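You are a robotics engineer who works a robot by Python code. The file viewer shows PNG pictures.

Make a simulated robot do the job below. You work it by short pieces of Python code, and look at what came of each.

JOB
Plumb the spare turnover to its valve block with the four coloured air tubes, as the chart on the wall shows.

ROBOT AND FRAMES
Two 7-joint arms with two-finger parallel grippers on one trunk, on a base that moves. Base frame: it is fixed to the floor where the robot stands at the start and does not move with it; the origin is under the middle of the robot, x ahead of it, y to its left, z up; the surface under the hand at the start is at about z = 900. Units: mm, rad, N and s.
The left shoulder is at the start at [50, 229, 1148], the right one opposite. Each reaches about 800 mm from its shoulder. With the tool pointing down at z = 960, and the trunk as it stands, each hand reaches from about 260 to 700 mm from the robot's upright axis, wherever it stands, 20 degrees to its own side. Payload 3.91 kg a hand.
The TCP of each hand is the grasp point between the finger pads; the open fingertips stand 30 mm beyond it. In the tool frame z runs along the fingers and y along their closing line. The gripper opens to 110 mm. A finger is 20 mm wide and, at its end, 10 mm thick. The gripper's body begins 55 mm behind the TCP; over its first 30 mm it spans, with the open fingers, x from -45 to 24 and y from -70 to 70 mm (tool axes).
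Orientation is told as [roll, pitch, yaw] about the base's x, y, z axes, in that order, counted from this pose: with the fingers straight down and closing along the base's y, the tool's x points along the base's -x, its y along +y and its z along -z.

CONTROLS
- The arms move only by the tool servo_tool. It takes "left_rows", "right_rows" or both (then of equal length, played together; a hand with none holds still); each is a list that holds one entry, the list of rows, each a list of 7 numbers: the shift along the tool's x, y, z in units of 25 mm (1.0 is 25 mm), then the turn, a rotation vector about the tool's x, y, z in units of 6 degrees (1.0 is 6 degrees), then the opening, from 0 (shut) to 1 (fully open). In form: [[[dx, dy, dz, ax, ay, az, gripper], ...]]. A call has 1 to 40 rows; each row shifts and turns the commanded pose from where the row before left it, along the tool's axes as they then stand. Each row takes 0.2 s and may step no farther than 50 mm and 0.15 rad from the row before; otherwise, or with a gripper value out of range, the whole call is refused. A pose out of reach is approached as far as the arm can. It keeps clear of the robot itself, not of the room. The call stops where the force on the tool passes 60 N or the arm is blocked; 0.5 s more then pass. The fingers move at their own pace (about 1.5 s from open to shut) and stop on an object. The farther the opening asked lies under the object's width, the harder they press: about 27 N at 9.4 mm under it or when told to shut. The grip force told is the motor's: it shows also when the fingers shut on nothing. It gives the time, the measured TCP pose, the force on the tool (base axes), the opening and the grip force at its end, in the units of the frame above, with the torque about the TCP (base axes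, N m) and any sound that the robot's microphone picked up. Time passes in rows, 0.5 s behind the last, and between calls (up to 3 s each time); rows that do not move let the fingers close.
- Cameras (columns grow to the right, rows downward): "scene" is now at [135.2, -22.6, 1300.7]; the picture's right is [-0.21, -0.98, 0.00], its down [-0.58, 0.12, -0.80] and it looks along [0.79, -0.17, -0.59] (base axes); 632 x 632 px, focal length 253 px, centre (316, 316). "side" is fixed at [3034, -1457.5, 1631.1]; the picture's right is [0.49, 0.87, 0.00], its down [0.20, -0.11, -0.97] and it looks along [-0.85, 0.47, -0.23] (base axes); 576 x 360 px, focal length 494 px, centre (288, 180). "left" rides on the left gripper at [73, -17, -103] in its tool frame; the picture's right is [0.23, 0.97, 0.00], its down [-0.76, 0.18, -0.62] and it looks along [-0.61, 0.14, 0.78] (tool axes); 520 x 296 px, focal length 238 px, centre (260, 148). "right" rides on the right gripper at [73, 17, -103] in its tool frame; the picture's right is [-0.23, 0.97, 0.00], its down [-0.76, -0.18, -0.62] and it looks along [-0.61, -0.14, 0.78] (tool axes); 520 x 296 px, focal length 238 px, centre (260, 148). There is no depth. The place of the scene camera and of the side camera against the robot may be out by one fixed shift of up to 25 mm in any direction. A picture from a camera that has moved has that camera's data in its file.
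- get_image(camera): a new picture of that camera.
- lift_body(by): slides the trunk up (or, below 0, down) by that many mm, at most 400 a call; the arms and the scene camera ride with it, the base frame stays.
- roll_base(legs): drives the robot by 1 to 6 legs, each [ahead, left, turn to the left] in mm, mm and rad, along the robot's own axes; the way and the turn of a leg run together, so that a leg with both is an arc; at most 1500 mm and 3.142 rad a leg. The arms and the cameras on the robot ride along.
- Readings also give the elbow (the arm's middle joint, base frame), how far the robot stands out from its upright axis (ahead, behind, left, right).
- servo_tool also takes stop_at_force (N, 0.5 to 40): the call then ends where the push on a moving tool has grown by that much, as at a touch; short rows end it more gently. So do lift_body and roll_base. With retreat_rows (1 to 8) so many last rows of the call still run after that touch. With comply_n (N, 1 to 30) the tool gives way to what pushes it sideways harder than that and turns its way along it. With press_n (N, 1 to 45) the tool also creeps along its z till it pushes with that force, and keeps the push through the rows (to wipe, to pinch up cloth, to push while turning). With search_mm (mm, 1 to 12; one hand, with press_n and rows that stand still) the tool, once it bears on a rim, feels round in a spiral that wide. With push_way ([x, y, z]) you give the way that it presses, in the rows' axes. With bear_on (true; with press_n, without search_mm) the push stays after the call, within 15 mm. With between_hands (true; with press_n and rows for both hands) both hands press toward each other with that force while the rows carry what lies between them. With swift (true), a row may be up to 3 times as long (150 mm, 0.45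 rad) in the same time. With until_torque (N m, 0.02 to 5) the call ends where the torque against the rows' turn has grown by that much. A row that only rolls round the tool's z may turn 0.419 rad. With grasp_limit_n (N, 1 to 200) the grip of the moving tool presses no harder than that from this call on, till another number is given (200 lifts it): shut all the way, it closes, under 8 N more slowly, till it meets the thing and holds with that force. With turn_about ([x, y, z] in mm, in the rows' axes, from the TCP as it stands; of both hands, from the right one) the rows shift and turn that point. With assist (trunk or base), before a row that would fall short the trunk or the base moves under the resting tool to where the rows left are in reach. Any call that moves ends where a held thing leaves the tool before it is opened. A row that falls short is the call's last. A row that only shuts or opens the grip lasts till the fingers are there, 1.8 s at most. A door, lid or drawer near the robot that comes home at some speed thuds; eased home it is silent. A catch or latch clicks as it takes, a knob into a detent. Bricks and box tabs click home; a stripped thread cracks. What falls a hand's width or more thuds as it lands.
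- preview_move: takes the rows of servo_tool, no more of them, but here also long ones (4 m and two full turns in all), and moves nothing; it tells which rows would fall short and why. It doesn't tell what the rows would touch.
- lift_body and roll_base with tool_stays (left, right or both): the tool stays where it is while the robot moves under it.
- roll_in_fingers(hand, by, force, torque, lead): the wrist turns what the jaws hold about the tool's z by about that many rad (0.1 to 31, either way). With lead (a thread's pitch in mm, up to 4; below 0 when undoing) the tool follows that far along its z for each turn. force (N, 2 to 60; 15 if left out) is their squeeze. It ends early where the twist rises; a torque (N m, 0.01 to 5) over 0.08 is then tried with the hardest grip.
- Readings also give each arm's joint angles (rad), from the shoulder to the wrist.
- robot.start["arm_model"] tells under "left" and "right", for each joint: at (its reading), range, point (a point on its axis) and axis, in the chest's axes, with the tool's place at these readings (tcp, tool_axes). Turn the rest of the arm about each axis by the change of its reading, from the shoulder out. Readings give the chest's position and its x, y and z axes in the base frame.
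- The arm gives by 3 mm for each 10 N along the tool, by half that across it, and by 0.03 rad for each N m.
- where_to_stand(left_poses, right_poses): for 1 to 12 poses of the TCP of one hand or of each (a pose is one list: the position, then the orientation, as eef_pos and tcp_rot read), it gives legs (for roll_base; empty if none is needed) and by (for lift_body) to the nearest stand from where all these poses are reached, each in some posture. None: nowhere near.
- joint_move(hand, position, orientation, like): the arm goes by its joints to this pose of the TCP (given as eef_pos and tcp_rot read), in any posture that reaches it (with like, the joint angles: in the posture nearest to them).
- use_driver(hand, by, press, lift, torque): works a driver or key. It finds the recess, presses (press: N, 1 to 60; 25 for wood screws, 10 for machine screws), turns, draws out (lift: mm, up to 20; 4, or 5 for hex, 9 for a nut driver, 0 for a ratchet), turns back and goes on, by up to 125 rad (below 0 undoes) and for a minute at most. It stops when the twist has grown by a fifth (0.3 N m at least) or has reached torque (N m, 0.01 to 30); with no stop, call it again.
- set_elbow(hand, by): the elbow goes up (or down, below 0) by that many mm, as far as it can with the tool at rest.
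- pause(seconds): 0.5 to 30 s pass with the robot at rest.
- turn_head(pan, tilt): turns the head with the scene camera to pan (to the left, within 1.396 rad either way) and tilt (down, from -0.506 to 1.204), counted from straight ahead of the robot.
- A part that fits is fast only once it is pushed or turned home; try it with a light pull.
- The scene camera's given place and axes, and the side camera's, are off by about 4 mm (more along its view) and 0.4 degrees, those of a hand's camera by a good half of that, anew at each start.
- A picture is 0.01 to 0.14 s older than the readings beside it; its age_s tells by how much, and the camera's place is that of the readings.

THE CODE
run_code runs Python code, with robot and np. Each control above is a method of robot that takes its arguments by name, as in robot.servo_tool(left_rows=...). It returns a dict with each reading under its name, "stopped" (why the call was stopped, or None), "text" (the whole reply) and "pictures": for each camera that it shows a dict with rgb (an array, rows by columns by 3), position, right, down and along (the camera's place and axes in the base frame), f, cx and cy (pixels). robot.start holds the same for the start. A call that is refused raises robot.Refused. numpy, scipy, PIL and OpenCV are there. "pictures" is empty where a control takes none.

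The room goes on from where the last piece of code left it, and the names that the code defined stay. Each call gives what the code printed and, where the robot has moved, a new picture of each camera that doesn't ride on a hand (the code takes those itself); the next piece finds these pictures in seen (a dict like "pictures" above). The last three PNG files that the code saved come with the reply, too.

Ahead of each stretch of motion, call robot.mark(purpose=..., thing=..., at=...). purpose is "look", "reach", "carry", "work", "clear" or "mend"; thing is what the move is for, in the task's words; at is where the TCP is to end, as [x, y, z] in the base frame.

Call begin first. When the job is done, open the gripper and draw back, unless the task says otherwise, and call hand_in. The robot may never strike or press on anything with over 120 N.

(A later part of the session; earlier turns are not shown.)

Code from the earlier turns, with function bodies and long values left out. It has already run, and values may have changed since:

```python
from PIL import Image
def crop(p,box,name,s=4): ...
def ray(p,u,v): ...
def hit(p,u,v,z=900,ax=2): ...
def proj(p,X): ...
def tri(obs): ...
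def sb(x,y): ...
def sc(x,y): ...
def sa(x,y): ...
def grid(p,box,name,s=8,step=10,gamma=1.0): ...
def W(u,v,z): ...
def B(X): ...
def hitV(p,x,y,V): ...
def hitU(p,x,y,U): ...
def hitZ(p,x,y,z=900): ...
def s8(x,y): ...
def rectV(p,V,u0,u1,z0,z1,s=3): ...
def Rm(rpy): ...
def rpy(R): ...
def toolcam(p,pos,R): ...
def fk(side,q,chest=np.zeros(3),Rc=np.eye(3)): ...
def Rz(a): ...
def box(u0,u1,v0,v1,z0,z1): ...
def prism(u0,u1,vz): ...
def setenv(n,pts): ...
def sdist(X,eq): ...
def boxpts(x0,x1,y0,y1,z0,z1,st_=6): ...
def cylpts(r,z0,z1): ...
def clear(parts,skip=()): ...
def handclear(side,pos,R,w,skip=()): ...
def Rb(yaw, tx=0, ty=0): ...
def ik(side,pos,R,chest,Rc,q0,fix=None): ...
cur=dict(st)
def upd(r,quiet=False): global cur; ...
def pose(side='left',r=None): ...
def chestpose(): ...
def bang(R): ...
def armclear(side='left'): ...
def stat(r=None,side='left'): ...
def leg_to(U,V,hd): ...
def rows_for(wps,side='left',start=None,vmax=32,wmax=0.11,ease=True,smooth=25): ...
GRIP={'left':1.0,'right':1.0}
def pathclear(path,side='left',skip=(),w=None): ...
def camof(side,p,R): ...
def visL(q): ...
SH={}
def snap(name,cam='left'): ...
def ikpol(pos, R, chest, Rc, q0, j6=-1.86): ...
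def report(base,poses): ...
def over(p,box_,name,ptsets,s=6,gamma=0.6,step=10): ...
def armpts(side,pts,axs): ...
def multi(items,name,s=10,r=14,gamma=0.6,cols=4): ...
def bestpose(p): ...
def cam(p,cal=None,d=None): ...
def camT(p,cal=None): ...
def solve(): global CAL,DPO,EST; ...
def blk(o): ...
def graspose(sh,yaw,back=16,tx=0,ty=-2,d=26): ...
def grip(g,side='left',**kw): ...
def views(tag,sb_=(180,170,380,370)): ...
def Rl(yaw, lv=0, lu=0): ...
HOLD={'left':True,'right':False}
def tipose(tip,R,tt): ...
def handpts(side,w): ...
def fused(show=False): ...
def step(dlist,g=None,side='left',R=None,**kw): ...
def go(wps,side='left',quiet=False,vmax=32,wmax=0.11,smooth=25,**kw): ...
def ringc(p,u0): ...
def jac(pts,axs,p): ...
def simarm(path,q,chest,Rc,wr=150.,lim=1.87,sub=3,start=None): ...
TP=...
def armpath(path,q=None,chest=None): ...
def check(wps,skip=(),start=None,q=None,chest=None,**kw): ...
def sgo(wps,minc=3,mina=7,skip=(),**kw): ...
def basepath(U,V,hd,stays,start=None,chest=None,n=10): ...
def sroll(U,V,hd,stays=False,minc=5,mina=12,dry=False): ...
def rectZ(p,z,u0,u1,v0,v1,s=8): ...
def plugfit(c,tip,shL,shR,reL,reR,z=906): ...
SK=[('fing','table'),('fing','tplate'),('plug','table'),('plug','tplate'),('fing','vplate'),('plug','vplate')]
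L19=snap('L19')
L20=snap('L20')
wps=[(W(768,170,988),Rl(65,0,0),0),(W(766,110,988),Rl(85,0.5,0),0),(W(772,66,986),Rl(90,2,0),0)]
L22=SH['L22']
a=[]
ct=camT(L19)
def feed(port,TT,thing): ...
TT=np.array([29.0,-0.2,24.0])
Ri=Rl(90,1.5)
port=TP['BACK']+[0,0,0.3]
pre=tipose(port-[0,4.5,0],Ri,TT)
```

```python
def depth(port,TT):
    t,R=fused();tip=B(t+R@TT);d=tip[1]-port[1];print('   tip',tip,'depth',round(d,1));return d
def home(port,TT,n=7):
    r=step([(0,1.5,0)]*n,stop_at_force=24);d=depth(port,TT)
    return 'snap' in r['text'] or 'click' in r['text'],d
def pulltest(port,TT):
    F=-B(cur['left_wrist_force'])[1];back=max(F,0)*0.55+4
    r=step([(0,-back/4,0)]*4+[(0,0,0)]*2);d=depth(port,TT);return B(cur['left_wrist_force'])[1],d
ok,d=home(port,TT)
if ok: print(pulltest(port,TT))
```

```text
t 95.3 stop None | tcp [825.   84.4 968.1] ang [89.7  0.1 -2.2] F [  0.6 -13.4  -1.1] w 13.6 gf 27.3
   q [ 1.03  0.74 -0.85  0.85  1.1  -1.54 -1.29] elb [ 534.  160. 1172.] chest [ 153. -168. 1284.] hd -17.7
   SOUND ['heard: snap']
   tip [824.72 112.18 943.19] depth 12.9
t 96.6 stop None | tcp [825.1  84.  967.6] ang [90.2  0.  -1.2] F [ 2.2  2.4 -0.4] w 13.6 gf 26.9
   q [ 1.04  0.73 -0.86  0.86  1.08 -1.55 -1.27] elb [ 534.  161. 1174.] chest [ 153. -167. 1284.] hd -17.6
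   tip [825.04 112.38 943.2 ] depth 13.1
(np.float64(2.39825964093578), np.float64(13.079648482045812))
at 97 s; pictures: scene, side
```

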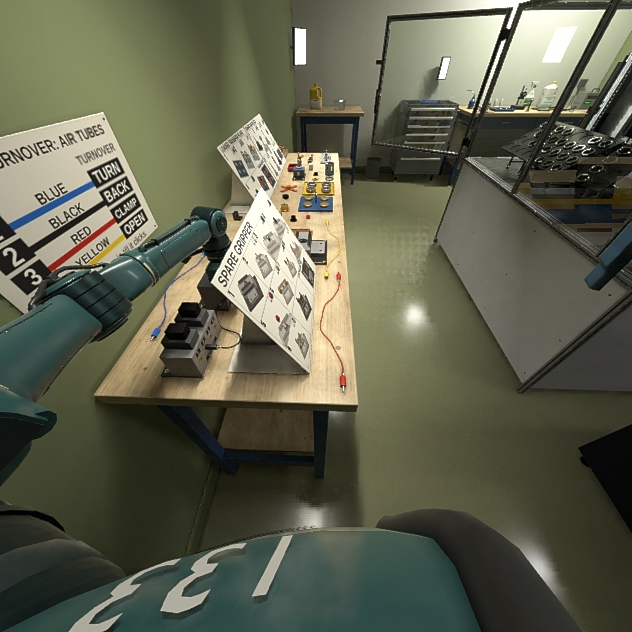

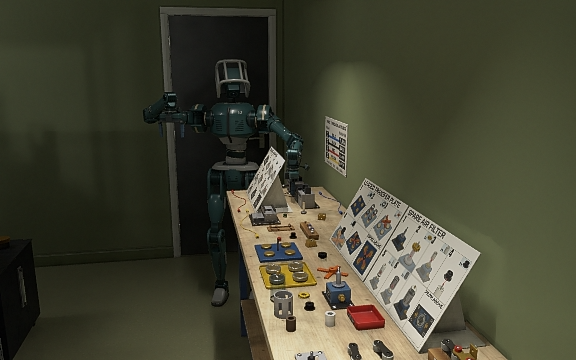

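```python
robot.mark(purpose='clear',thing='black air tube',at=list(map(float,W(815,85,1030))))
r=step([(0,2.5,0)],g=0);r=grip(24/110);HOLD['left']=False
def addplug(n,U): setenv(n,box(U-7,U+7,64,99,937,951))
addplug('p2',640.5);addplug('pBACK',824.7)
shB=np.array([698.3,270.0,906]);yawB=183.5
pg,Rg=graspose(shB+[0,-8,0],yawB,back=15.5,tx=0,ty=-1.5,d=24.3);print(B(pg),handclear('left',pg,Rg,36)[:3])
w1=[(W(824,80,1000),Rl(90,2),24/110),(W(812,88,1035),Rl(100,2),0.25)]
_,_,_,o=check(w1)
for base in[(152,-166,-17.7),(110,-186,-17.7),(95,-186,-17.7)]:
    print('base',base)
    bp=basepath(*base,False,start=w1[-1][:2]);ac,err,o2=armpath(bp,o[-1][0]);print(pathclear([x[:3] for x in bp])[:2],ac[:2],B(bp[-1][0]))
    ch=(bp[-1][3],bp[-1][4])
    w2=[(W(765,150,1035),Rl(140,0,-2),0.3),(W(745,235,1020),Rl(178,0,-2),0.33),(pg+[0,0,45],Rg,36/110),(pg+[0,0,2],Rg,36/110)]
    _,_,_,o3=check(w2,start=(bp[-1][0],bp[-1][1],0.25),q=o2[-1][0],chest=ch,skip=SK)
    w3=[(pg+W(5,-8,40),Rl(185,0,0),0),(W(755,212,988),Rl(200,0,-3),0),(W(764,165,986),Rl(212,0,-3),0),(W(764,105,988),Rl(205,1,-2),0),(W(752,70,992),Rl(190,3,-1),0),(W(715,68,994),Rl(178,3,0),0),(W(625,68,994),Rl(165,3,0),0),(W(608,65,990),Rl(112,3.5,0),0),(W(608,65,970),Rl(90,2,0),0)]
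    check(w3,start=(pg,Rg,0),q=o3[-1][0],chest=ch,skip=SK)
```

```text
t 97.0 stop None | tcp [825.1  84.  967.6] ang [90.1 -0.1 -1.3] F [ 2.4  0.1 -1. ] w 13.6 gf 27.1
   q [ 1.04  0.73 -0.86  0.86  1.08 -1.55 -1.27] elb [ 534.  161. 1174.] chest [ 153. -167. 1284.] hd -17.7
t 97.7 stop None | tcp [824.6  84.  967.7] ang [90.1  0.1 -1.3] F [ 0.2 -0.3  0. ] w 23.5 gf 0.0
   q [ 1.04  0.73 -0.86  0.86  1.09 -1.55 -1.27] elb [ 534.  161. 1174.] chest [ 153. -167. 1284.] hd -17.7
[713.14 262.91 930.29] [(-0.3, 'fing', 'table'), (8.8, 'body', 'wall'), (24.1, 'body', 'chart')]
rows 4 hand [(2.7, ('fing', 'tu'), 2), (4.7, ('fing', 'pBACK'), 0), (21.6, ('body', 'jaws'), 0)] 
     arm [(25.4, ('wrist', 'sign'), 0), (38.8, ('fore', 'sign'), 0), (73.7, ('upper', 'sign'), 0)] err 0.0 q [ 1.07  0.83 -0.81  1.04  1.12 -1.7  -1.03] elb [ 527.  184. 1191.]
base (152, -166, -17.7)
[(11.7, ('fing', 'tu'), 0), (34.4, ('flange', 'sign'), 0)] [(50.0, ('wrist', 'sign'), 0), (60.9, ('fore', 'sign'), 0)] [ 811.66   88.27 1035.14]
rows 17 hand [(6.5, ('body', 'chart'), 14), (8.8, ('body', 'wall'), 15), (11.7, ('fing', 'tu'), 0)] 
     arm [(-20.2, ('fore', 'wall'), 14), (-20.0, ('elbow', 'wall'), 14), (-2.8, ('fore', 'chart'), 14)] err 0.0 q [ 0.44  1.24 -0.58  1.24  1.31 -1.33  0.23] elb [ 417.  293. 1190.]
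rows 28 hand [(6.0, ('fing', 'p2'), 24), (9.5, ('fing', 'vb'), 19), (9.9, ('fing', 'valve1'), 15)] 
     arm [(-19.9, ('elbow', 'wall'), 23), (-14.9, ('fore', 'wall'), 0), (-2.7, ('fore', 'chart'), 0)] err 0.0 q [ 0.46  1.28 -0.73  2.    1.25 -1.43 -0.65] elb [ 414.  298. 1199.]
base (110, -186, -17.7)
[(11.7, ('fing', 'tu'), 0), (19.0, ('body', 'sign'), 9)] [(39.0, ('wrist', 'sign'), 9), (50.0, ('fore', 'sign'), 9)] [ 769.66   68.27 1035.14]
rows 17 hand [(6.5, ('body', 'chart'), 14), (8.8, ('body', 'wall'), 15), (12.1, ('fing', 'tu'), 1)] 
     arm [(23.6, ('fore', 'chart'), 14), (24.9, ('wrist', 'chart'), 16), (27.1, ('fore', 'wall'), 14)] err 0.0 q [ 0.65  1.08 -0.59  0.92  1.19 -1.41  0.04] elb [ 412.  239. 1170.]
rows 28 hand [(6.0, ('fing', 'p2'), 24), (9.5, ('fing', 'vb'), 19), (9.9, ('fing', 'valve1'), 15)] 
     arm [(8.0, ('elbow', 'wall'), 23), (11.0, ('wrist', 'sign'), 26), (27.1, ('fore', 'chart'), 0)] err 0.0 q [ 0.51  1.22 -0.69  1.83  1.26 -1.48 -0.79] elb [ 382.  268. 1188.]
base (95, -186, -17.7)
[(11.7, ('fing', 'tu'), 0), (19.0, ('body', 'sign'), 9)] [(39.0, ('wrist', 'sign'), 9), (50.0, ('fore', 'sign'), 9)] [ 754.66   68.27 1035.14]
rows 17 hand [(6.5, ('body', 'chart'), 14), (8.8, ('body', 'wall'), 15), (13.0, ('fing', 'tu'), 5)] 
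     arm [(23.2, ('wrist', 'chart'), 16), (26.2, ('fore', 'chart'), 15), (28.2, ('wrist', 'wall'), 16)] err 0.0 q [ 0.74  1.02 -0.61  0.81  1.14 -1.42 -0.01] elb [ 414.  223. 1168.]
rows 28 hand [(6.0, ('fing', 'p2'), 24), (9.5, ('fing', 'vb'), 19), (9.9, ('fing', 'valve1'), 15)] 
     arm [(11.0, ('wrist', 'sign'), 26), (14.7, ('elbow', 'wall'), 23), (25.9, ('wrist', 'chart'), 0)] err 0.0 q [ 0.55  1.18 -0.7   1.77  1.25 -1.5  -0.83] elb [ 375.  261. 1181.]
at 98 s; pictures: scene, side
```

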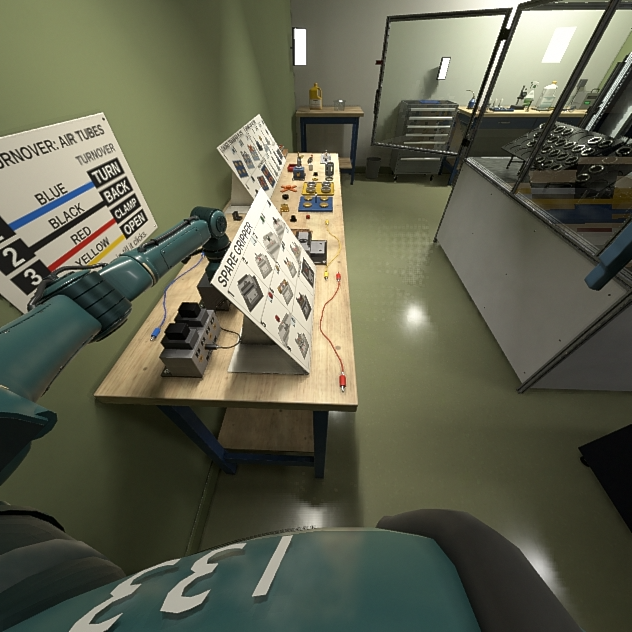

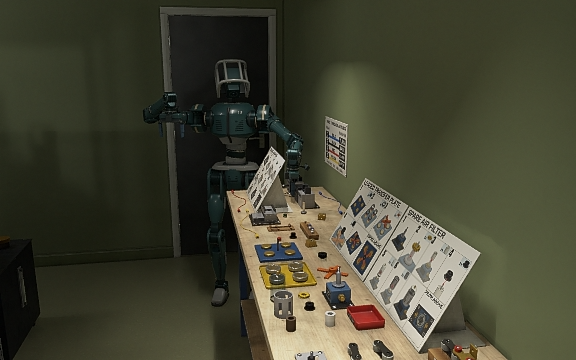

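```python
w1=[(W(824.5,80,1005),Rl(90,2),24/110),(W(822,80,1030),Rl(92,2),24/110),(W(815,92,1040),Rl(102,2),0.25)]
r=sgo(w1,vmax=26)
robot.mark(purpose='reach',thing='blue air tube',at=list(map(float,pg)))
r=sroll(92,-186,-17.7)
L23=snap('L23');grid(L23,(0,0,520,296),'b.png',2,step=20)
w2=[(W(752,150,1042),Rl(140,0,-2),0.3),(W(738,240,1025),Rl(178,-1,-2),0.33),(pg+[0,-2,48],Rg,36/110),(pg+[0,0,18],Rg,36/110)]
r=sgo(w2)
L24=snap('L24');grid(L24,(215,35,335,155),'a.png',9,gamma=0.7)
```

```text
rows 6 hand [(4.9, ('fing', 'pBACK'), 0), (5.4, ('fing', 'tu'), 0), (21.4, ('body', 'jaws'), 0)] 
     arm [(25.4, ('wrist', 'sign'), 0), (38.6, ('fore', 'sign'), 1), (73.4, ('upper', 'sign'), 0)] err 0.0 q [ 1.09  0.82 -0.8   1.02  1.12 -1.71 -1.01] elb [ 528.  182. 1194.]
t 99.5 stop None | tcp [ 814.8   91.6 1040.8] ang [102.    0.3  -2.1] F [-0.3 -0.1  0.2] w 27.7 gf 0.1
   q [ 1.1   0.83 -0.83  1.03  1.14 -1.7  -1.  ] elb [ 529.  183. 1197.] chest [ 152. -167. 1283.] hd -17.7
roll hand [(17.3, ('fing', 'tu'), 0), (19.0, ('body', 'sign'), 9)] arm [(45.9, ('wrist', 'sign'), 9), (56.7, ('fore', 'sign'), 9), (80.1, ('wrist', 'g1'), 9)] err 0.0 elb [ 468.  165. 1196.]
t 101.1 stop None | tcp [ 756.3   71.  1040.7] ang [101.9   0.3  -2. ] F [ 0.2 -0.   0.5] w 27.7 gf 0.1
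   q [ 1.1   0.83 -0.83  1.03  1.14 -1.7  -1.  ] elb [ 472.  164. 1195.] chest [  94. -185. 1284.] hd -17.8
rows 17 hand [(4.6, ('body', 'chart'), 15), (8.8, ('body', 'wall'), 16), (17.5, ('fing', 'valve2'), 9)] 
     arm [(23.9, ('wrist', 'chart'), 16), (25.9, ('fore', 'chart'), 16), (28.9, ('wrist', 'wall'), 16)] err 0.0 q [ 0.77  1.05 -0.65  0.85  1.17 -1.44  0.01] elb [ 412.  230. 1177.]
t 105.5 stop None | tcp [713.7 264.  949.3] ang [183.2   0.1  -1.5] F [-0.8  0.4 -0.7] w 36.0 gf 0.1
   q [ 0.77  1.05 -0.65  0.84  1.18 -1.44  0.  ] elb [ 412.  227. 1178.] chest [  93. -186. 1283.] hd -17.8
at 106 s; pictures: scene, side, b.png, a.png
```

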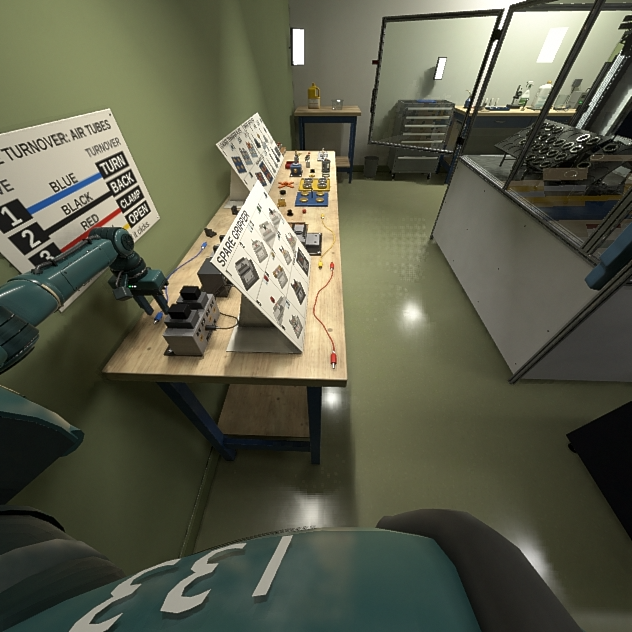

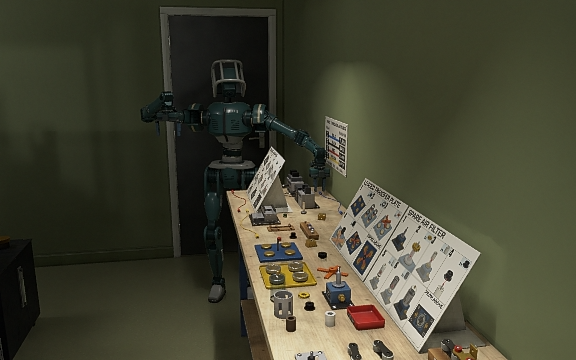

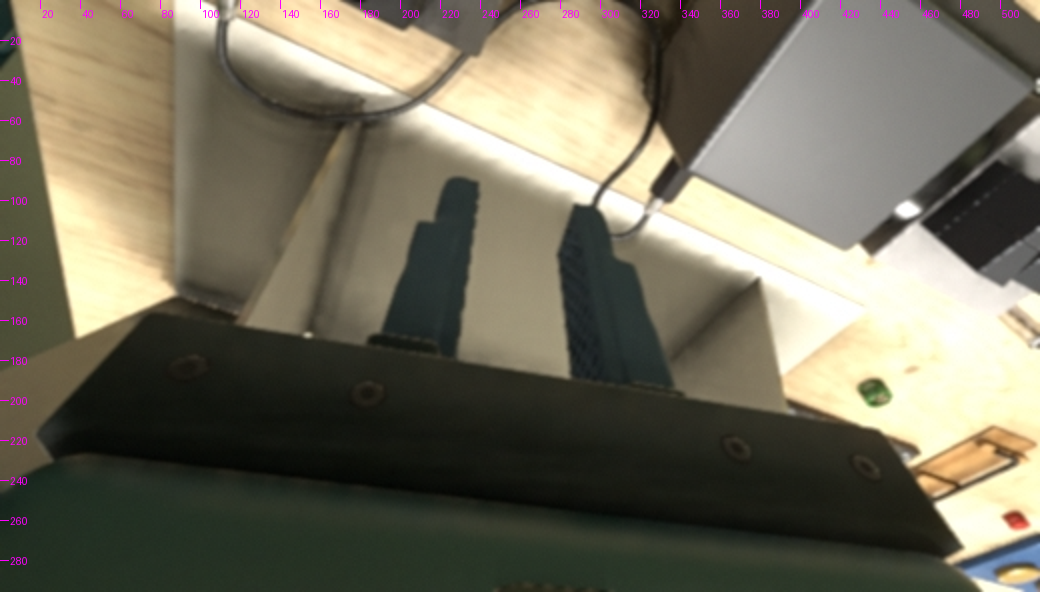

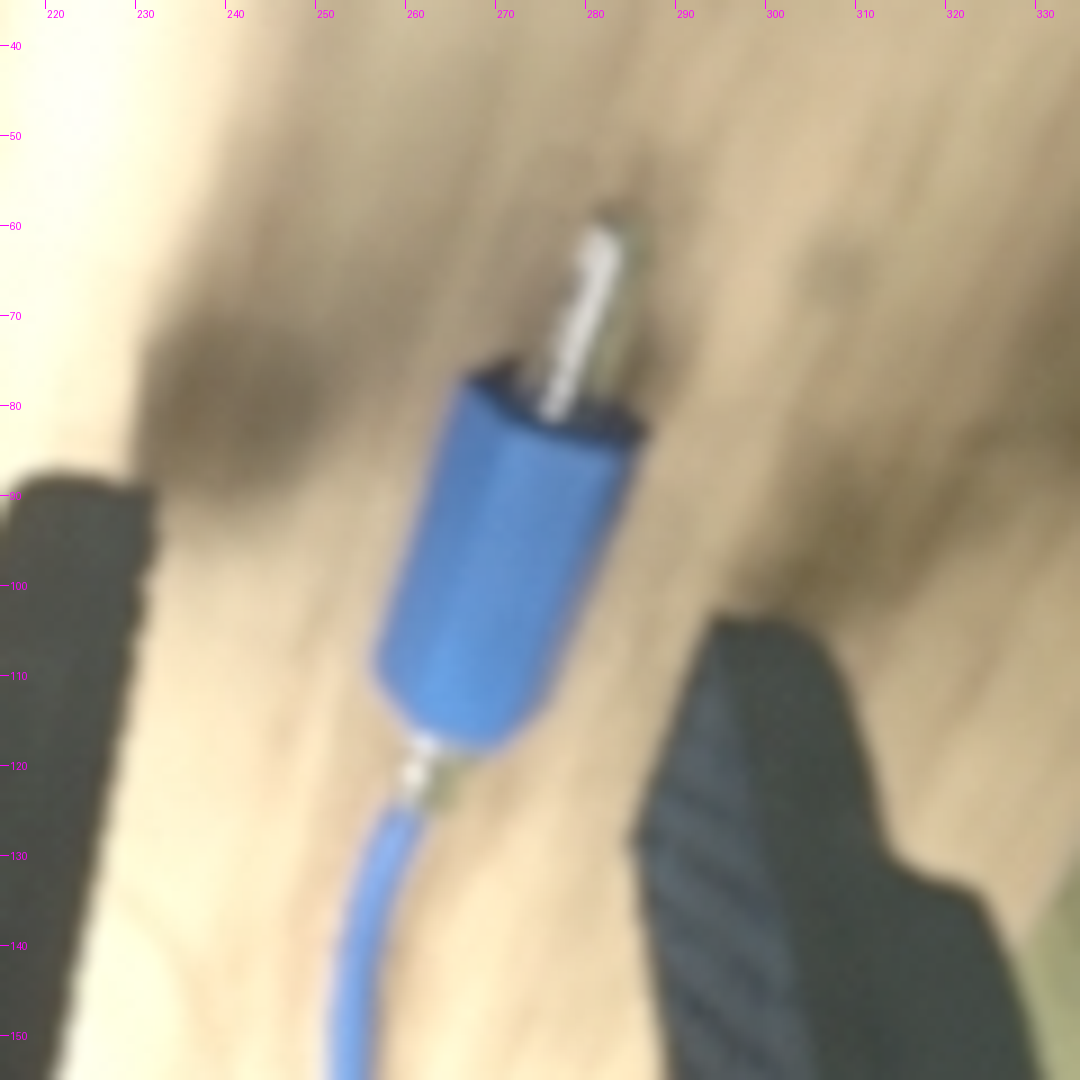

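```python
c=cam(L24);sh,yaw=plugfit(c,(284.3,60),(266,77),(287.5,83),(256.3,109.5),(276,113.5));yaw%=360
pg,Rg=graspose(sh+[0,-5,0],yaw,back=15.3,tx=0,ty=-1.2,d=24.3);print(B(pg),handclear('left',pg,Rg,30)[:3])
def touchdown(pg,Rg,w):
    p2=pg.copy();p2[2]=929.4
    r=go([(p2+[0,0,7],Rg,w/110,5),(p2+[0,0,2],Rg,w/110,3),(p2,Rg,w/110,1)],smooth=0,stop_at_force=2.5)
    r=robot.servo_tool(left_rows=[[[0,0,0,0,0,0,0]]*3]);upd(r);GRIP['left']=0;HOLD['left']=True
    t,R=fused(True);return t,R
tg,Rgg=touchdown(pg,Rg,30)
L25=snap('L25');grid(L25,(230,50,300,150),'a.png',9,gamma=0.6)
```

```text
sh [698.37 270.08 906.  ] len 24.2 stem 13.4 w 14.5 14.3 yaw -179.3 -178.9
[713.16 265.25 930.29] [(-0.2, 'fing', 'table'), (7.5, 'body', 'wall'), (21.8, 'flange', 'chart')]
t 107.3 stop None | tcp [713.4 264.6 931. ] ang [180.8  -0.1  -1.2] F [ 1.  -0.4 -0.1] w 29.6 gf 0.0
   q [ 0.77  1.02 -0.66  0.78  1.16 -1.41 -0.07] elb [ 415.  221. 1170.] chest [  93. -186. 1283.] hd -17.8
t 108.4 stop None | tcp [713.4 264.6 931.1] ang [180.8  -0.1  -1.3] F [ 0.1 -1.1  0.3] w 13.6 gf 26.7
   q [ 0.77  1.02 -0.66  0.78  1.16 -1.41 -0.07] elb [ 415.  221. 1170.] chest [  93. -186. 1283.] hd -17.8
read [713.4  264.58 931.1 ] cam [713.18 264.85 930.57] fk [711.86 264.78 929.67]
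at 108 s; pictures: scene, side, a.png
```

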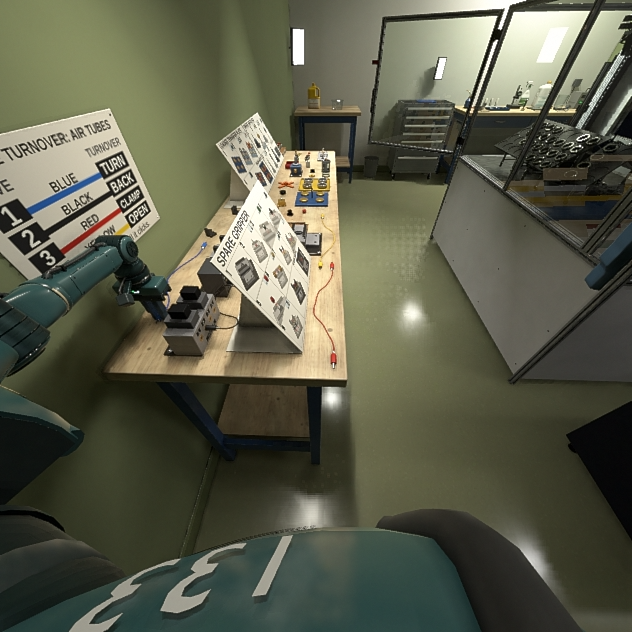

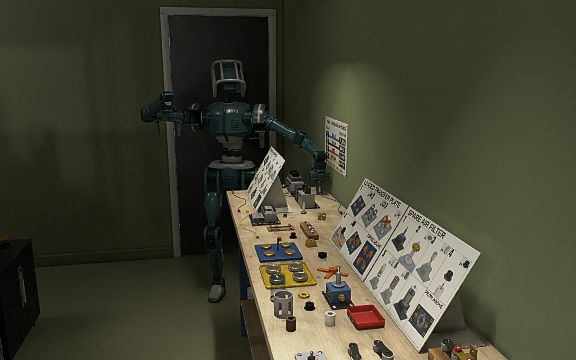

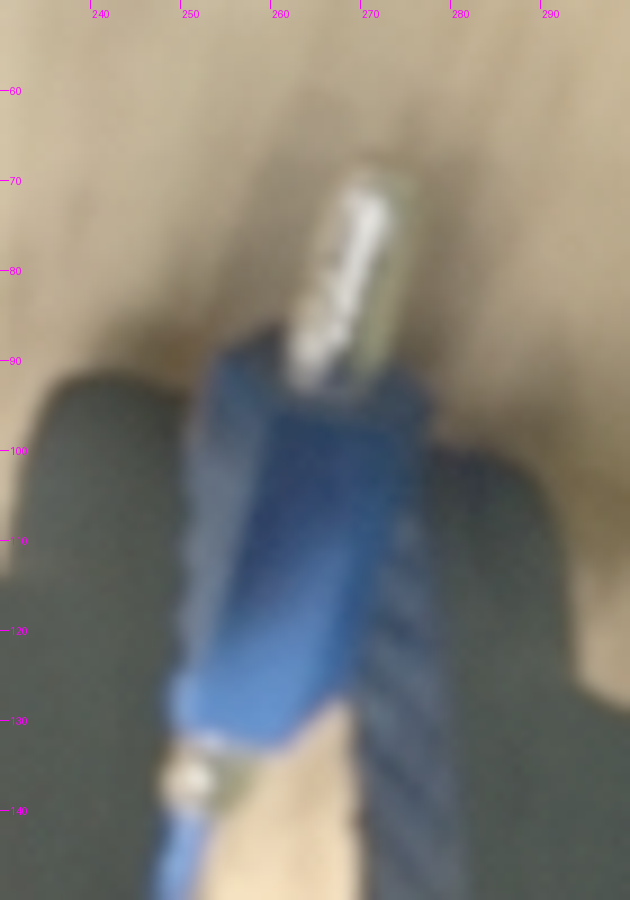

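```python
robot.mark(purpose='carry',thing='blue air tube to valve port 1',at=list(map(float,W(608.5,83,968))))
w3=[(pg+W(2,-4,20),Rl(182,0,-1),0,12),(pg+W(15,-18,48),Rl(187,0,-1),0),(W(757,212,988),Rl(200,0,-3),0),(W(766,165,988),Rl(212,0,-3),0),(W(766,105,990),Rl(205,1,-2),0),(W(752,70,994),Rl(190,3,-1),0),(W(705,68,998),Rl(176,3,0),0)]
r=sgo(w3,vmax=22,skip=SK)
L,S,D=views('26',(80,190,300,400))
```

```text
rows 17 hand [(8.4, ('body', 'chart'), 1), (8.8, ('body', 'wall'), 0), (9.2, ('plug', 'vb'), 7)] 
     arm [(18.0, ('wrist', 'sign'), 15), (22.1, ('wrist', 'chart'), 0), (26.0, ('fore', 'chart'), 0)] err 0.0 q [ 0.83  0.93 -0.69  1.31  1.15 -1.66  0.41] elb [ 431.  199. 1162.]
t 112.3 stop None | tcp [706.6  67.8 997.6] ang [176.1   3.    0.1] F [0.1 0.3 0.3] w 13.6 gf 26.4
   q [ 0.84  0.93 -0.7   1.31  1.16 -1.67  0.41] elb [ 433.  199. 1161.] chest [  94. -186. 1282.] hd -17.8
at 112 s; pictures: scene, side, a.png, b.png, c.png
```

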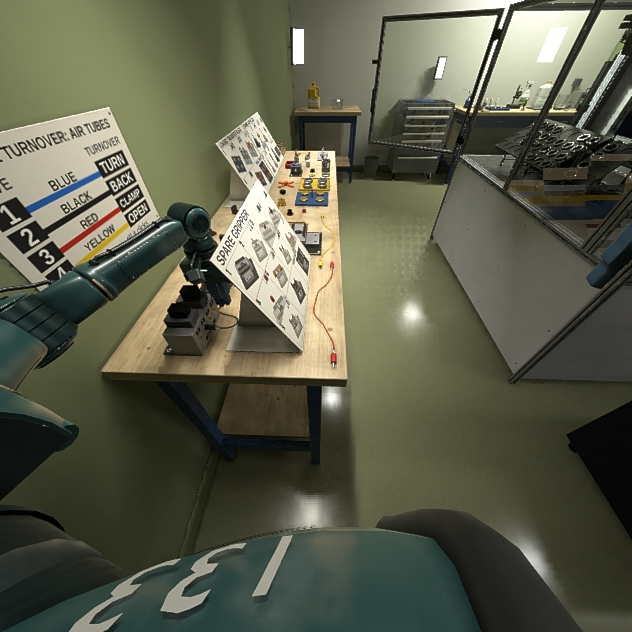

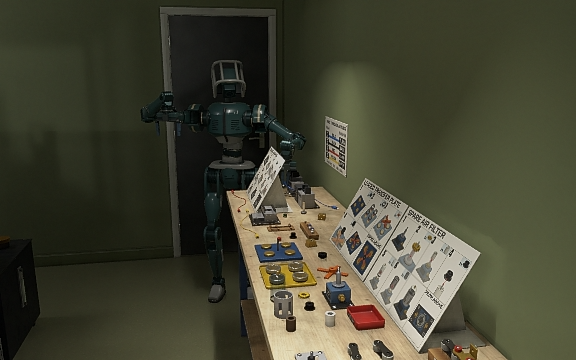

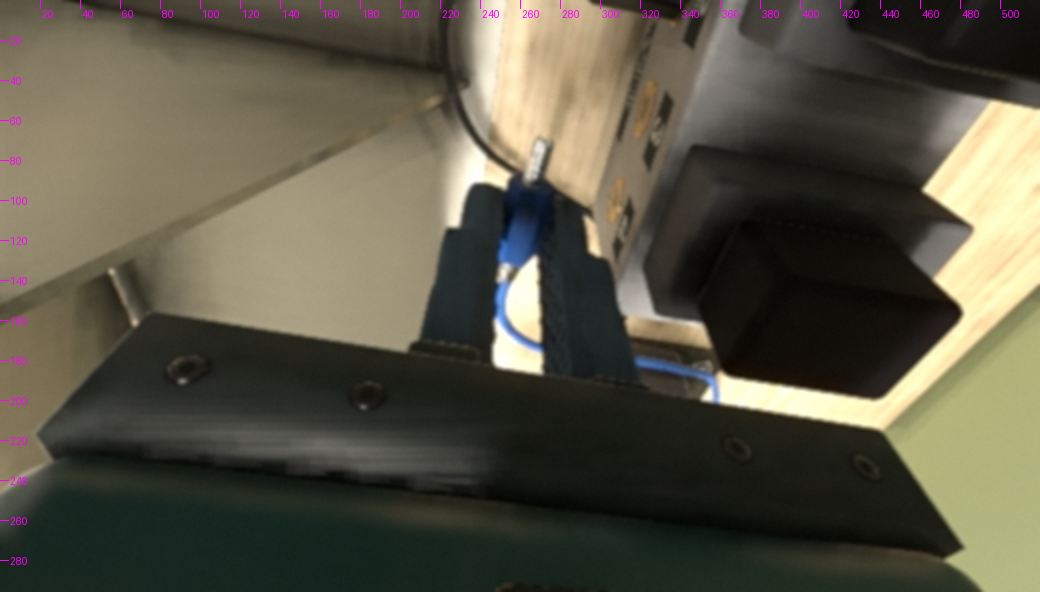

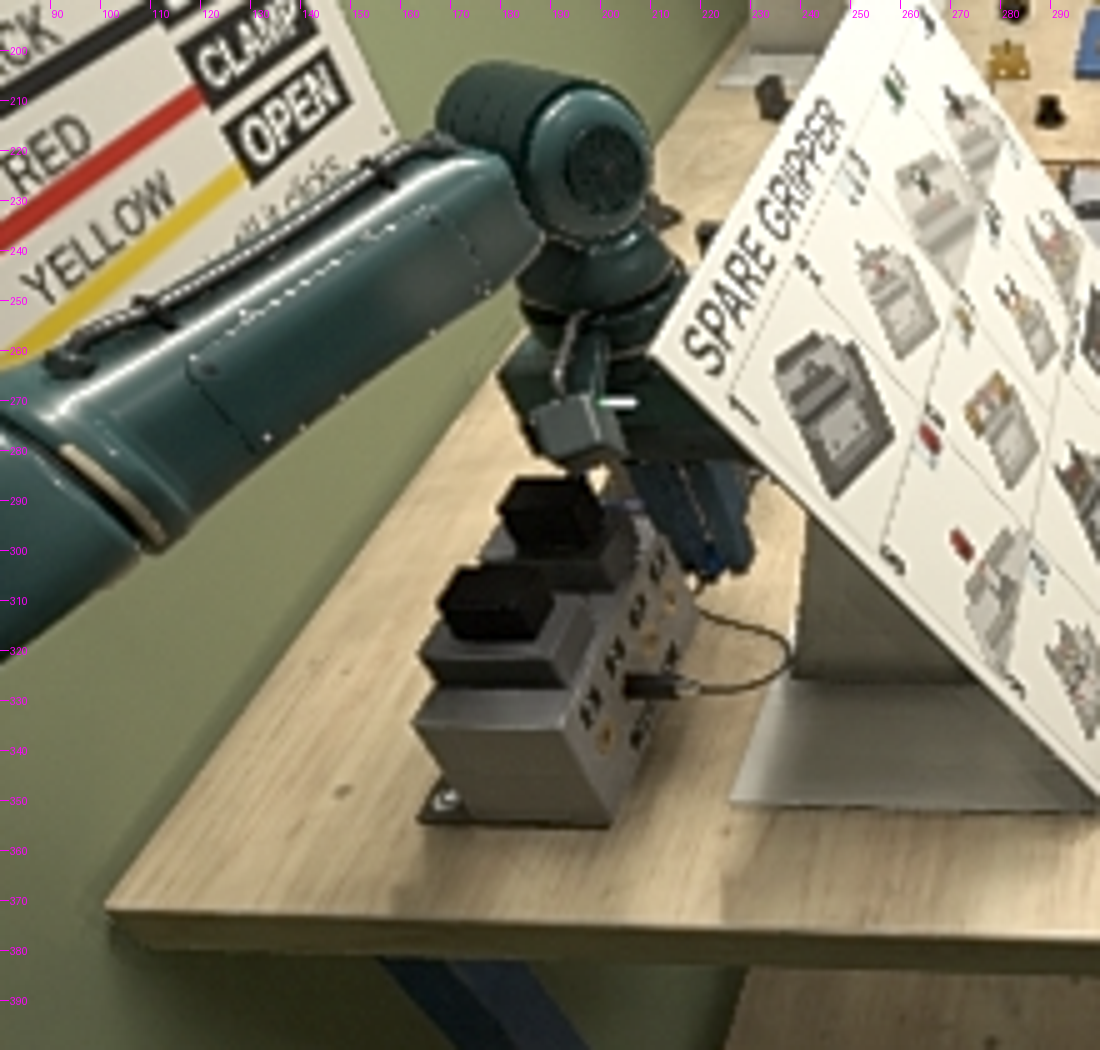

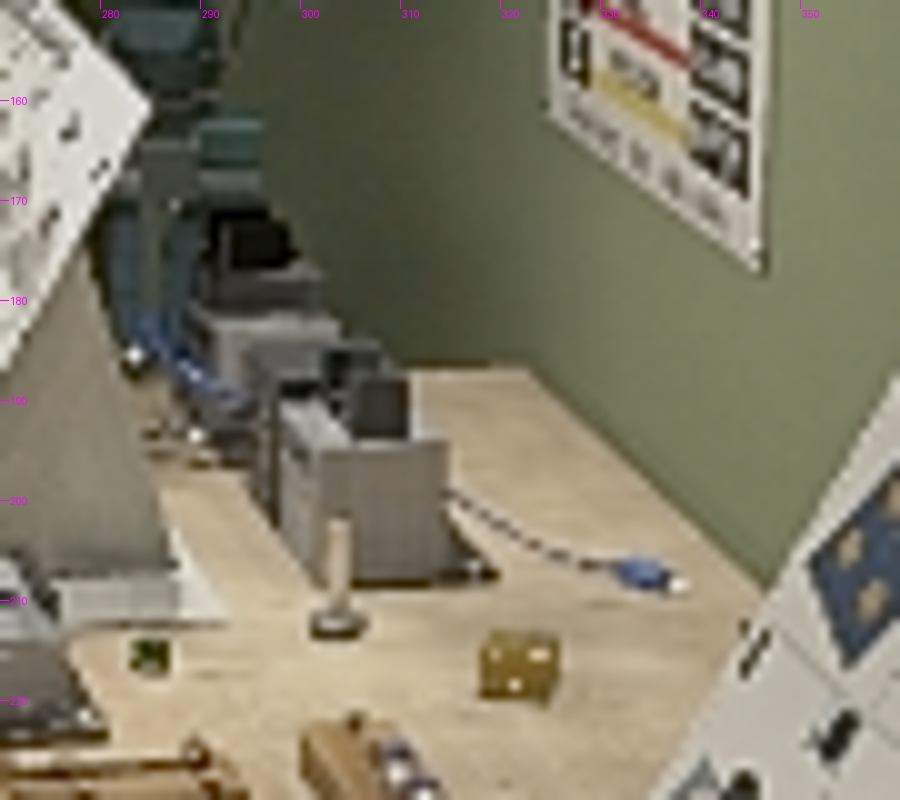

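```python
TT=np.array([29.0,-0.2,24.2]);Ri=Rl(90,1.5);port=np.array([608.8,99.8,943.6])
pre=tipose(port-[0,4.5,0],Ri,TT)
w=[(W(625,68,996),Rl(165,3,0),0),(W(608,66,992),Rl(112,3.5,0),0),(pre+W(0,-1,8),Rl(92,2.5),0),(pre,Ri,0)]
r=sgo(w,vmax=20,minc=2,mina=5)
L,S,D=views('27',(80,190,300,400))
```

```text
rows 18 hand [(2.7, ('plug', 'vb'), 17), (5.8, ('fing', 'p2'), 14), (9.8, ('fing', 'valve1'), 4)] 
     arm [(10.6, ('wrist', 'sign'), 17), (14.1, ('elbow', 'wall'), 12), (36.9, ('fore', 'sign'), 0)] err 0.0 q [ 0.59  1.19 -0.76  1.76  1.26 -1.49 -0.83] elb [ 376.  261. 1184.]
t 116.2 stop None | tcp [609.2  65.1 968.4] ang [89.8 -0.2 -1.4] F [ 0.  0. -1.] w 13.6 gf 27.0
   q [ 0.58  1.19 -0.74  1.76  1.25 -1.49 -0.83] elb [ 376.  262. 1180.] chest [  94. -186. 1282.] hd -17.8
at 116 s; pictures: scene, side, a.png, b.png, c.png
```

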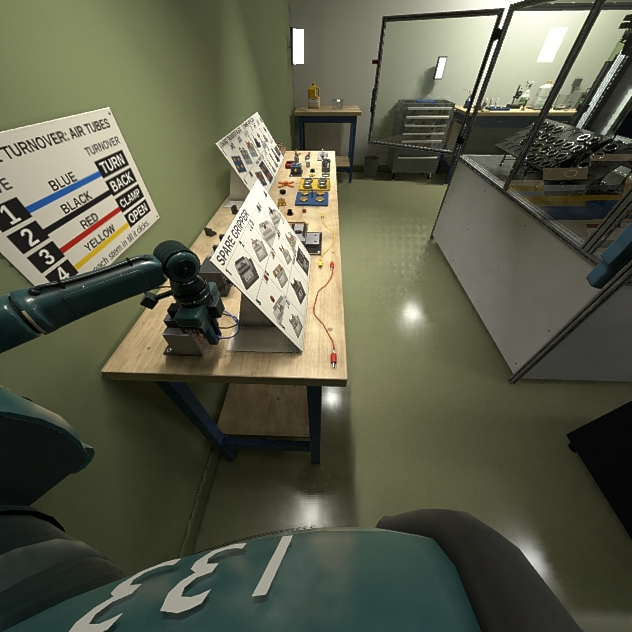

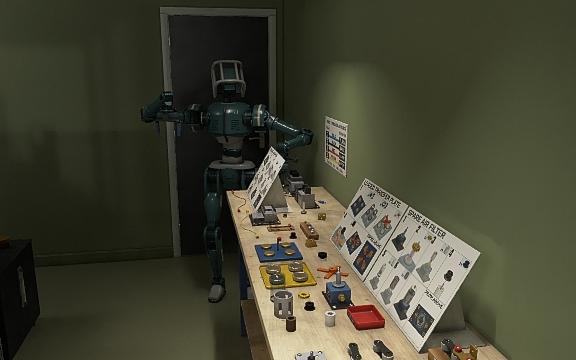

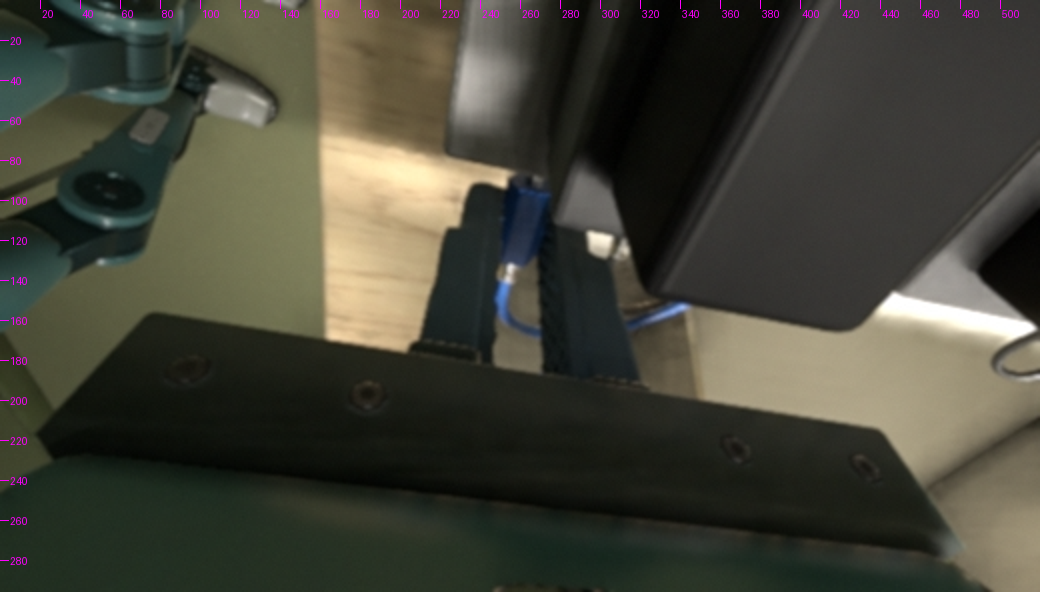

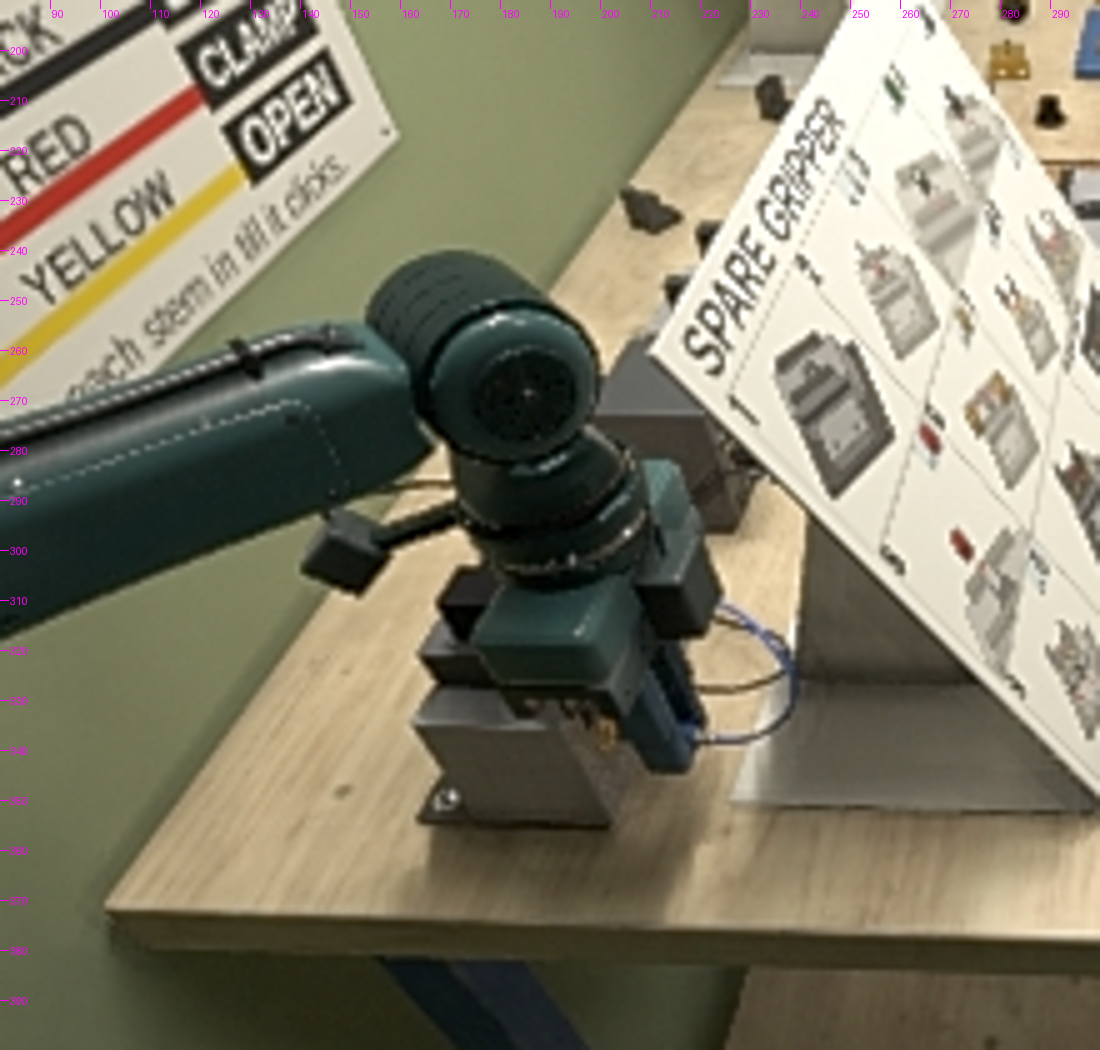

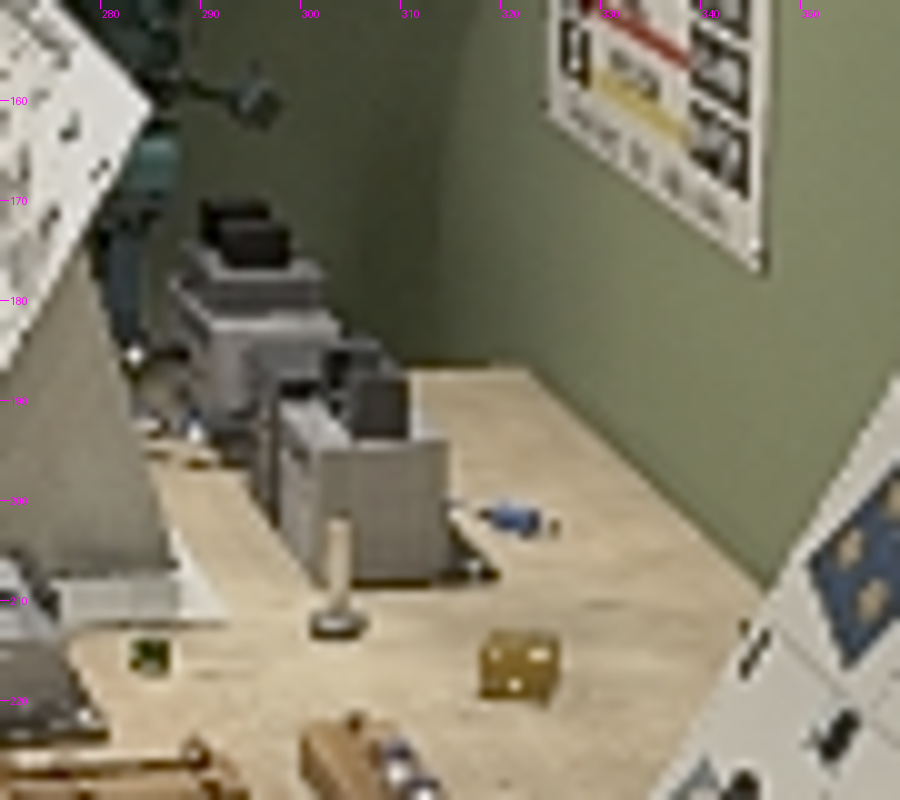

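```python
def pulltest(port,TT):
    F=-B(cur['left_wrist_force'])[1];back=max(F,0)*0.55+6
    r=step([(0,-back/4,0)]*4+[(0,0,0)]*2);d=depth(port,TT);return B(cur['left_wrist_force'])[1],d
dep=feed(port,TT,'blue air tube into valve port 1')
if dep>4:
    ok,d=home(port,TT,7 if not cur['stopped'] else 9)
    if ok: print(pulltest(port,TT))
print(armclear())
```

```text
read [609.18  65.07 968.4 ] cam [609.1   66.04 968.5 ] fk [608.29  64.86 968.51]
tip [608.94  93.67 943.51] err [-0.14  6.13  0.09]
t 118.7 stop stopped in row 9 (left hand): the force on the tool changed by as much as was asked; the commanded pose now lies on the row's line, as far along as the tool got | tcp [607.9  79.5 968.2] ang [89.8 -0.3 -1.9] F [ 0.6 -0.1  0.5] w 13.6 gf 27.0
   q [ 0.56  1.22 -0.73  1.76  1.28 -1.47 -0.86] elb [ 369.  267. 1185.] chest [  94. -186. 1282.] hd -17.7
tip [607.89 106.88 943.5 ] depth 7.1
t 120.6 stop None | tcp [609.4  83.3 968.1] ang [89.8 -0.2 -2.1] F [ -1.1 -10.    1.6] w 13.6 gf 26.5
   q [ 0.55  1.24 -0.72  1.75  1.29 -1.45 -0.87] elb [ 368.  270. 1190.] chest [  93. -186. 1282.] hd -17.8
   SOUND ['heard: snap']
   tip [608.4  111.67 944.04] depth 11.9
t 122.0 stop None | tcp [609.4  83.8 967.6] ang [90.3 -0.2 -0.5] F [0.1 8.1 3.5] w 13.6 gf 27.2
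   q [ 0.56  1.22 -0.73  1.75  1.26 -1.48 -0.85] elb [ 370.  268. 1190.] chest [  94. -183. 1282.] hd -17.7
   tip [608.62 112.22 943.35] depth 12.4
(np.float64(8.126956563357913), np.float64(12.416135904404214))
([(11.1, 'elbow', 'wall'), (23.3, 'wrist', 'sign'), (35.1, 'upper', 'wall')], np.float64(1.2612136715488))
at 122 s; pictures: scene, side
```

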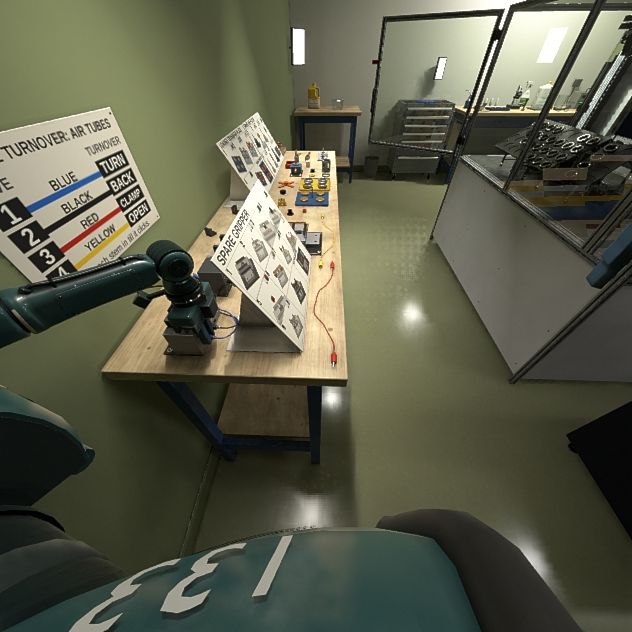

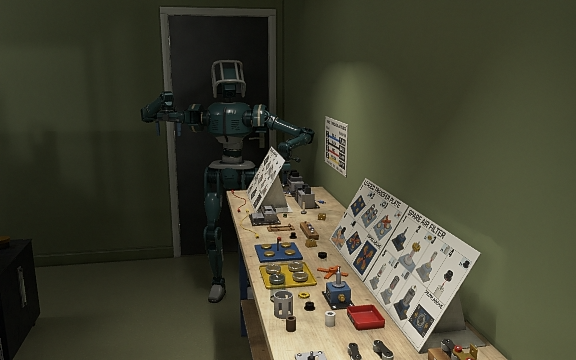

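```python
def release(w=22):
    F=B(cur['left_wrist_force'])[1]
    r=step([(0,max(F,0)*0.3,0)]*2,g=0);r=grip(w/110);HOLD['left']=False
robot.mark(purpose='clear',thing='blue air tube',at=list(map(float,W(615,76,1010))))
release();addplug('p1',608.6)
w1=[(W(609,78,1002),Rl(90,2,0),0.2),(W(660,74,1020),Rl(88,2,-3),0.2),(W(755,80,1030),Rl(80,1,-3),0.25),(W(762,130,1030),Rl(70,0,-3),0.3)]
_,_,_,o=check(w1)
for base in[(225,-180,-17.7),(215,-175,-17.7)]:
    print('base',base)
    bp=basepath(*base,False,start=w1[-1][:2]);ac,err,o2=armpath(bp,o[-1][0]);print(pathclear([x[:3] for x in bp])[:2],ac[:2],B(bp[-1][0]))
    ch=(bp[-1][3],bp[-1][4]);pb=W(885,222,930.3);Rb_=Rl(35,0,0)
    w2=[(W(880,205,1035),Rl(42,0,-2),0.33),(pb+[0,0,55],Rb_,0.3),(pb,Rb_,0.2)]
    _,_,_,o3=check(w2,start=(bp[-1][0],bp[-1][1],0.25),q=o2[-1][0],chest=ch,skip=SK)
    HOLD['left']=True
    w3=[(W(872,218,975),Rl(40,0,0),0),(W(845,195,1033),Rl(55,0,-2),0),(W(825,130,1036),Rl(80,0,-2),0),(W(835,68,1030),Rl(90,2,-1),0),(W(860,65,995),Rl(90,2,0),0),(W(860,65,968),Rl(90,1.5,0),0)]
    check(w3,start=(pb,Rb_,0),q=o3[-1][0],chest=ch,skip=SK);HOLD['left']=False
```

```text
t 122.7 stop None | tcp [609.3  84.  967.9] ang [90.1 -0.2 -1.1] F [-0.2  0.3  2.8] w 13.6 gf 27.1
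   q [ 0.55  1.23 -0.73  1.75  1.27 -1.47 -0.85] elb [ 370.  267. 1188.] chest [  94. -186. 1281.] hd -17.8
t 123.4 stop None | tcp [607.4  82.4 965.7] ang [90.2 -0.2 -1.6] F [-0.3 -1.5  0.1] w 21.5 gf 0.0
   q [ 0.55  1.23 -0.72  1.75  1.27 -1.46 -0.86] elb [ 369.  269. 1188.] chest [  94. -186. 1281.] hd -17.8
rows 9 hand [(3.4, ('fing', 'p1'), 0), (4.5, ('fing', 'p2'), 0), (6.3, ('body', 'sol1'), 0)] 
     arm [(11.0, ('elbow', 'wall'), 0), (21.4, ('wrist', 'sign'), 0), (35.5, ('upper', 'wall'), 0)] err 0.0 q [ 1.06  0.91 -0.8   0.99  1.11 -1.63 -1.67] elb [ 458.  185. 1195.]
base (225, -180, -17.7)
[(-14.1, ('fing', 'jaws'), 9), (5.8, ('fing', 'tu'), 4)] [(64.6, ('wrist', 'sign'), 0), (76.1, ('elbow', 'chart'), 9)] [ 892.81  136.63 1029.93]
rows 10 hand [(-14.4, ('fing', 'jaws'), 0), (4.3, ('body', 'tu2'), 9), (5.9, ('body', 'tu'), 8)] 
     arm [(54.1, ('elbow', 'chart'), 4), (57.8, ('fore', 'chart'), 5), (59.1, ('elbow', 'wall'), 4)] err 0.0 q [ 1.03  0.84 -0.86  0.52  1.15 -1.4  -2.63] elb [ 594.  173. 1179.]
rows 14 hand [(3.7, ('plug', 'tu'), 10), (3.8, ('body', 'tu'), 0), (8.1, ('body', 'jaws'), 0)] 
     arm [(11.2, ('wrist', 'sign'), 13), (22.6, ('elbow', 'chart'), 5), (27.6, ('elbow', 'wall'), 5)] err 0.0 q [ 0.91  0.85 -0.81  1.15  1.12 -1.58 -1.13] elb [ 581.  181. 1160.]
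base (215, -175, -17.7)
[(-5.5, ('fing', 'jaws'), 9), (5.8, ('fing', 'tu'), 4)] [(64.9, ('wrist', 'sign'), 0), (71.1, ('elbow', 'chart'), 9)] [ 882.81  141.63 1029.93]
rows 10 hand [(-6.7, ('fing', 'jaws'), 0), (4.3, ('body', 'tu2'), 9), (5.9, ('body', 'tu'), 8)] 
     arm [(59.0, ('elbow', 'chart'), 4), (60.8, ('upper', 'sign'), 9), (61.1, ('wrist', 'chart'), 9)] err 0.0 q [ 1.1   0.76 -0.88  0.35  1.12 -1.38 -2.7 ] elb [ 599.  155. 1186.]
rows 14 hand [(3.7, ('plug', 'tu'), 10), (3.8, ('body', 'tu'), 0), (8.1, ('body', 'jaws'), 0)] 
     arm [(11.6, ('wrist', 'sign'), 13), (26.2, ('elbow', 'chart'), 5), (29.7, ('fore', 'sign'), 12)] err 0.0 q [ 0.94  0.81 -0.81  1.08  1.1  -1.59 -1.16] elb [ 578.  174. 1160.]
at 123 s; pictures: scene, side
```

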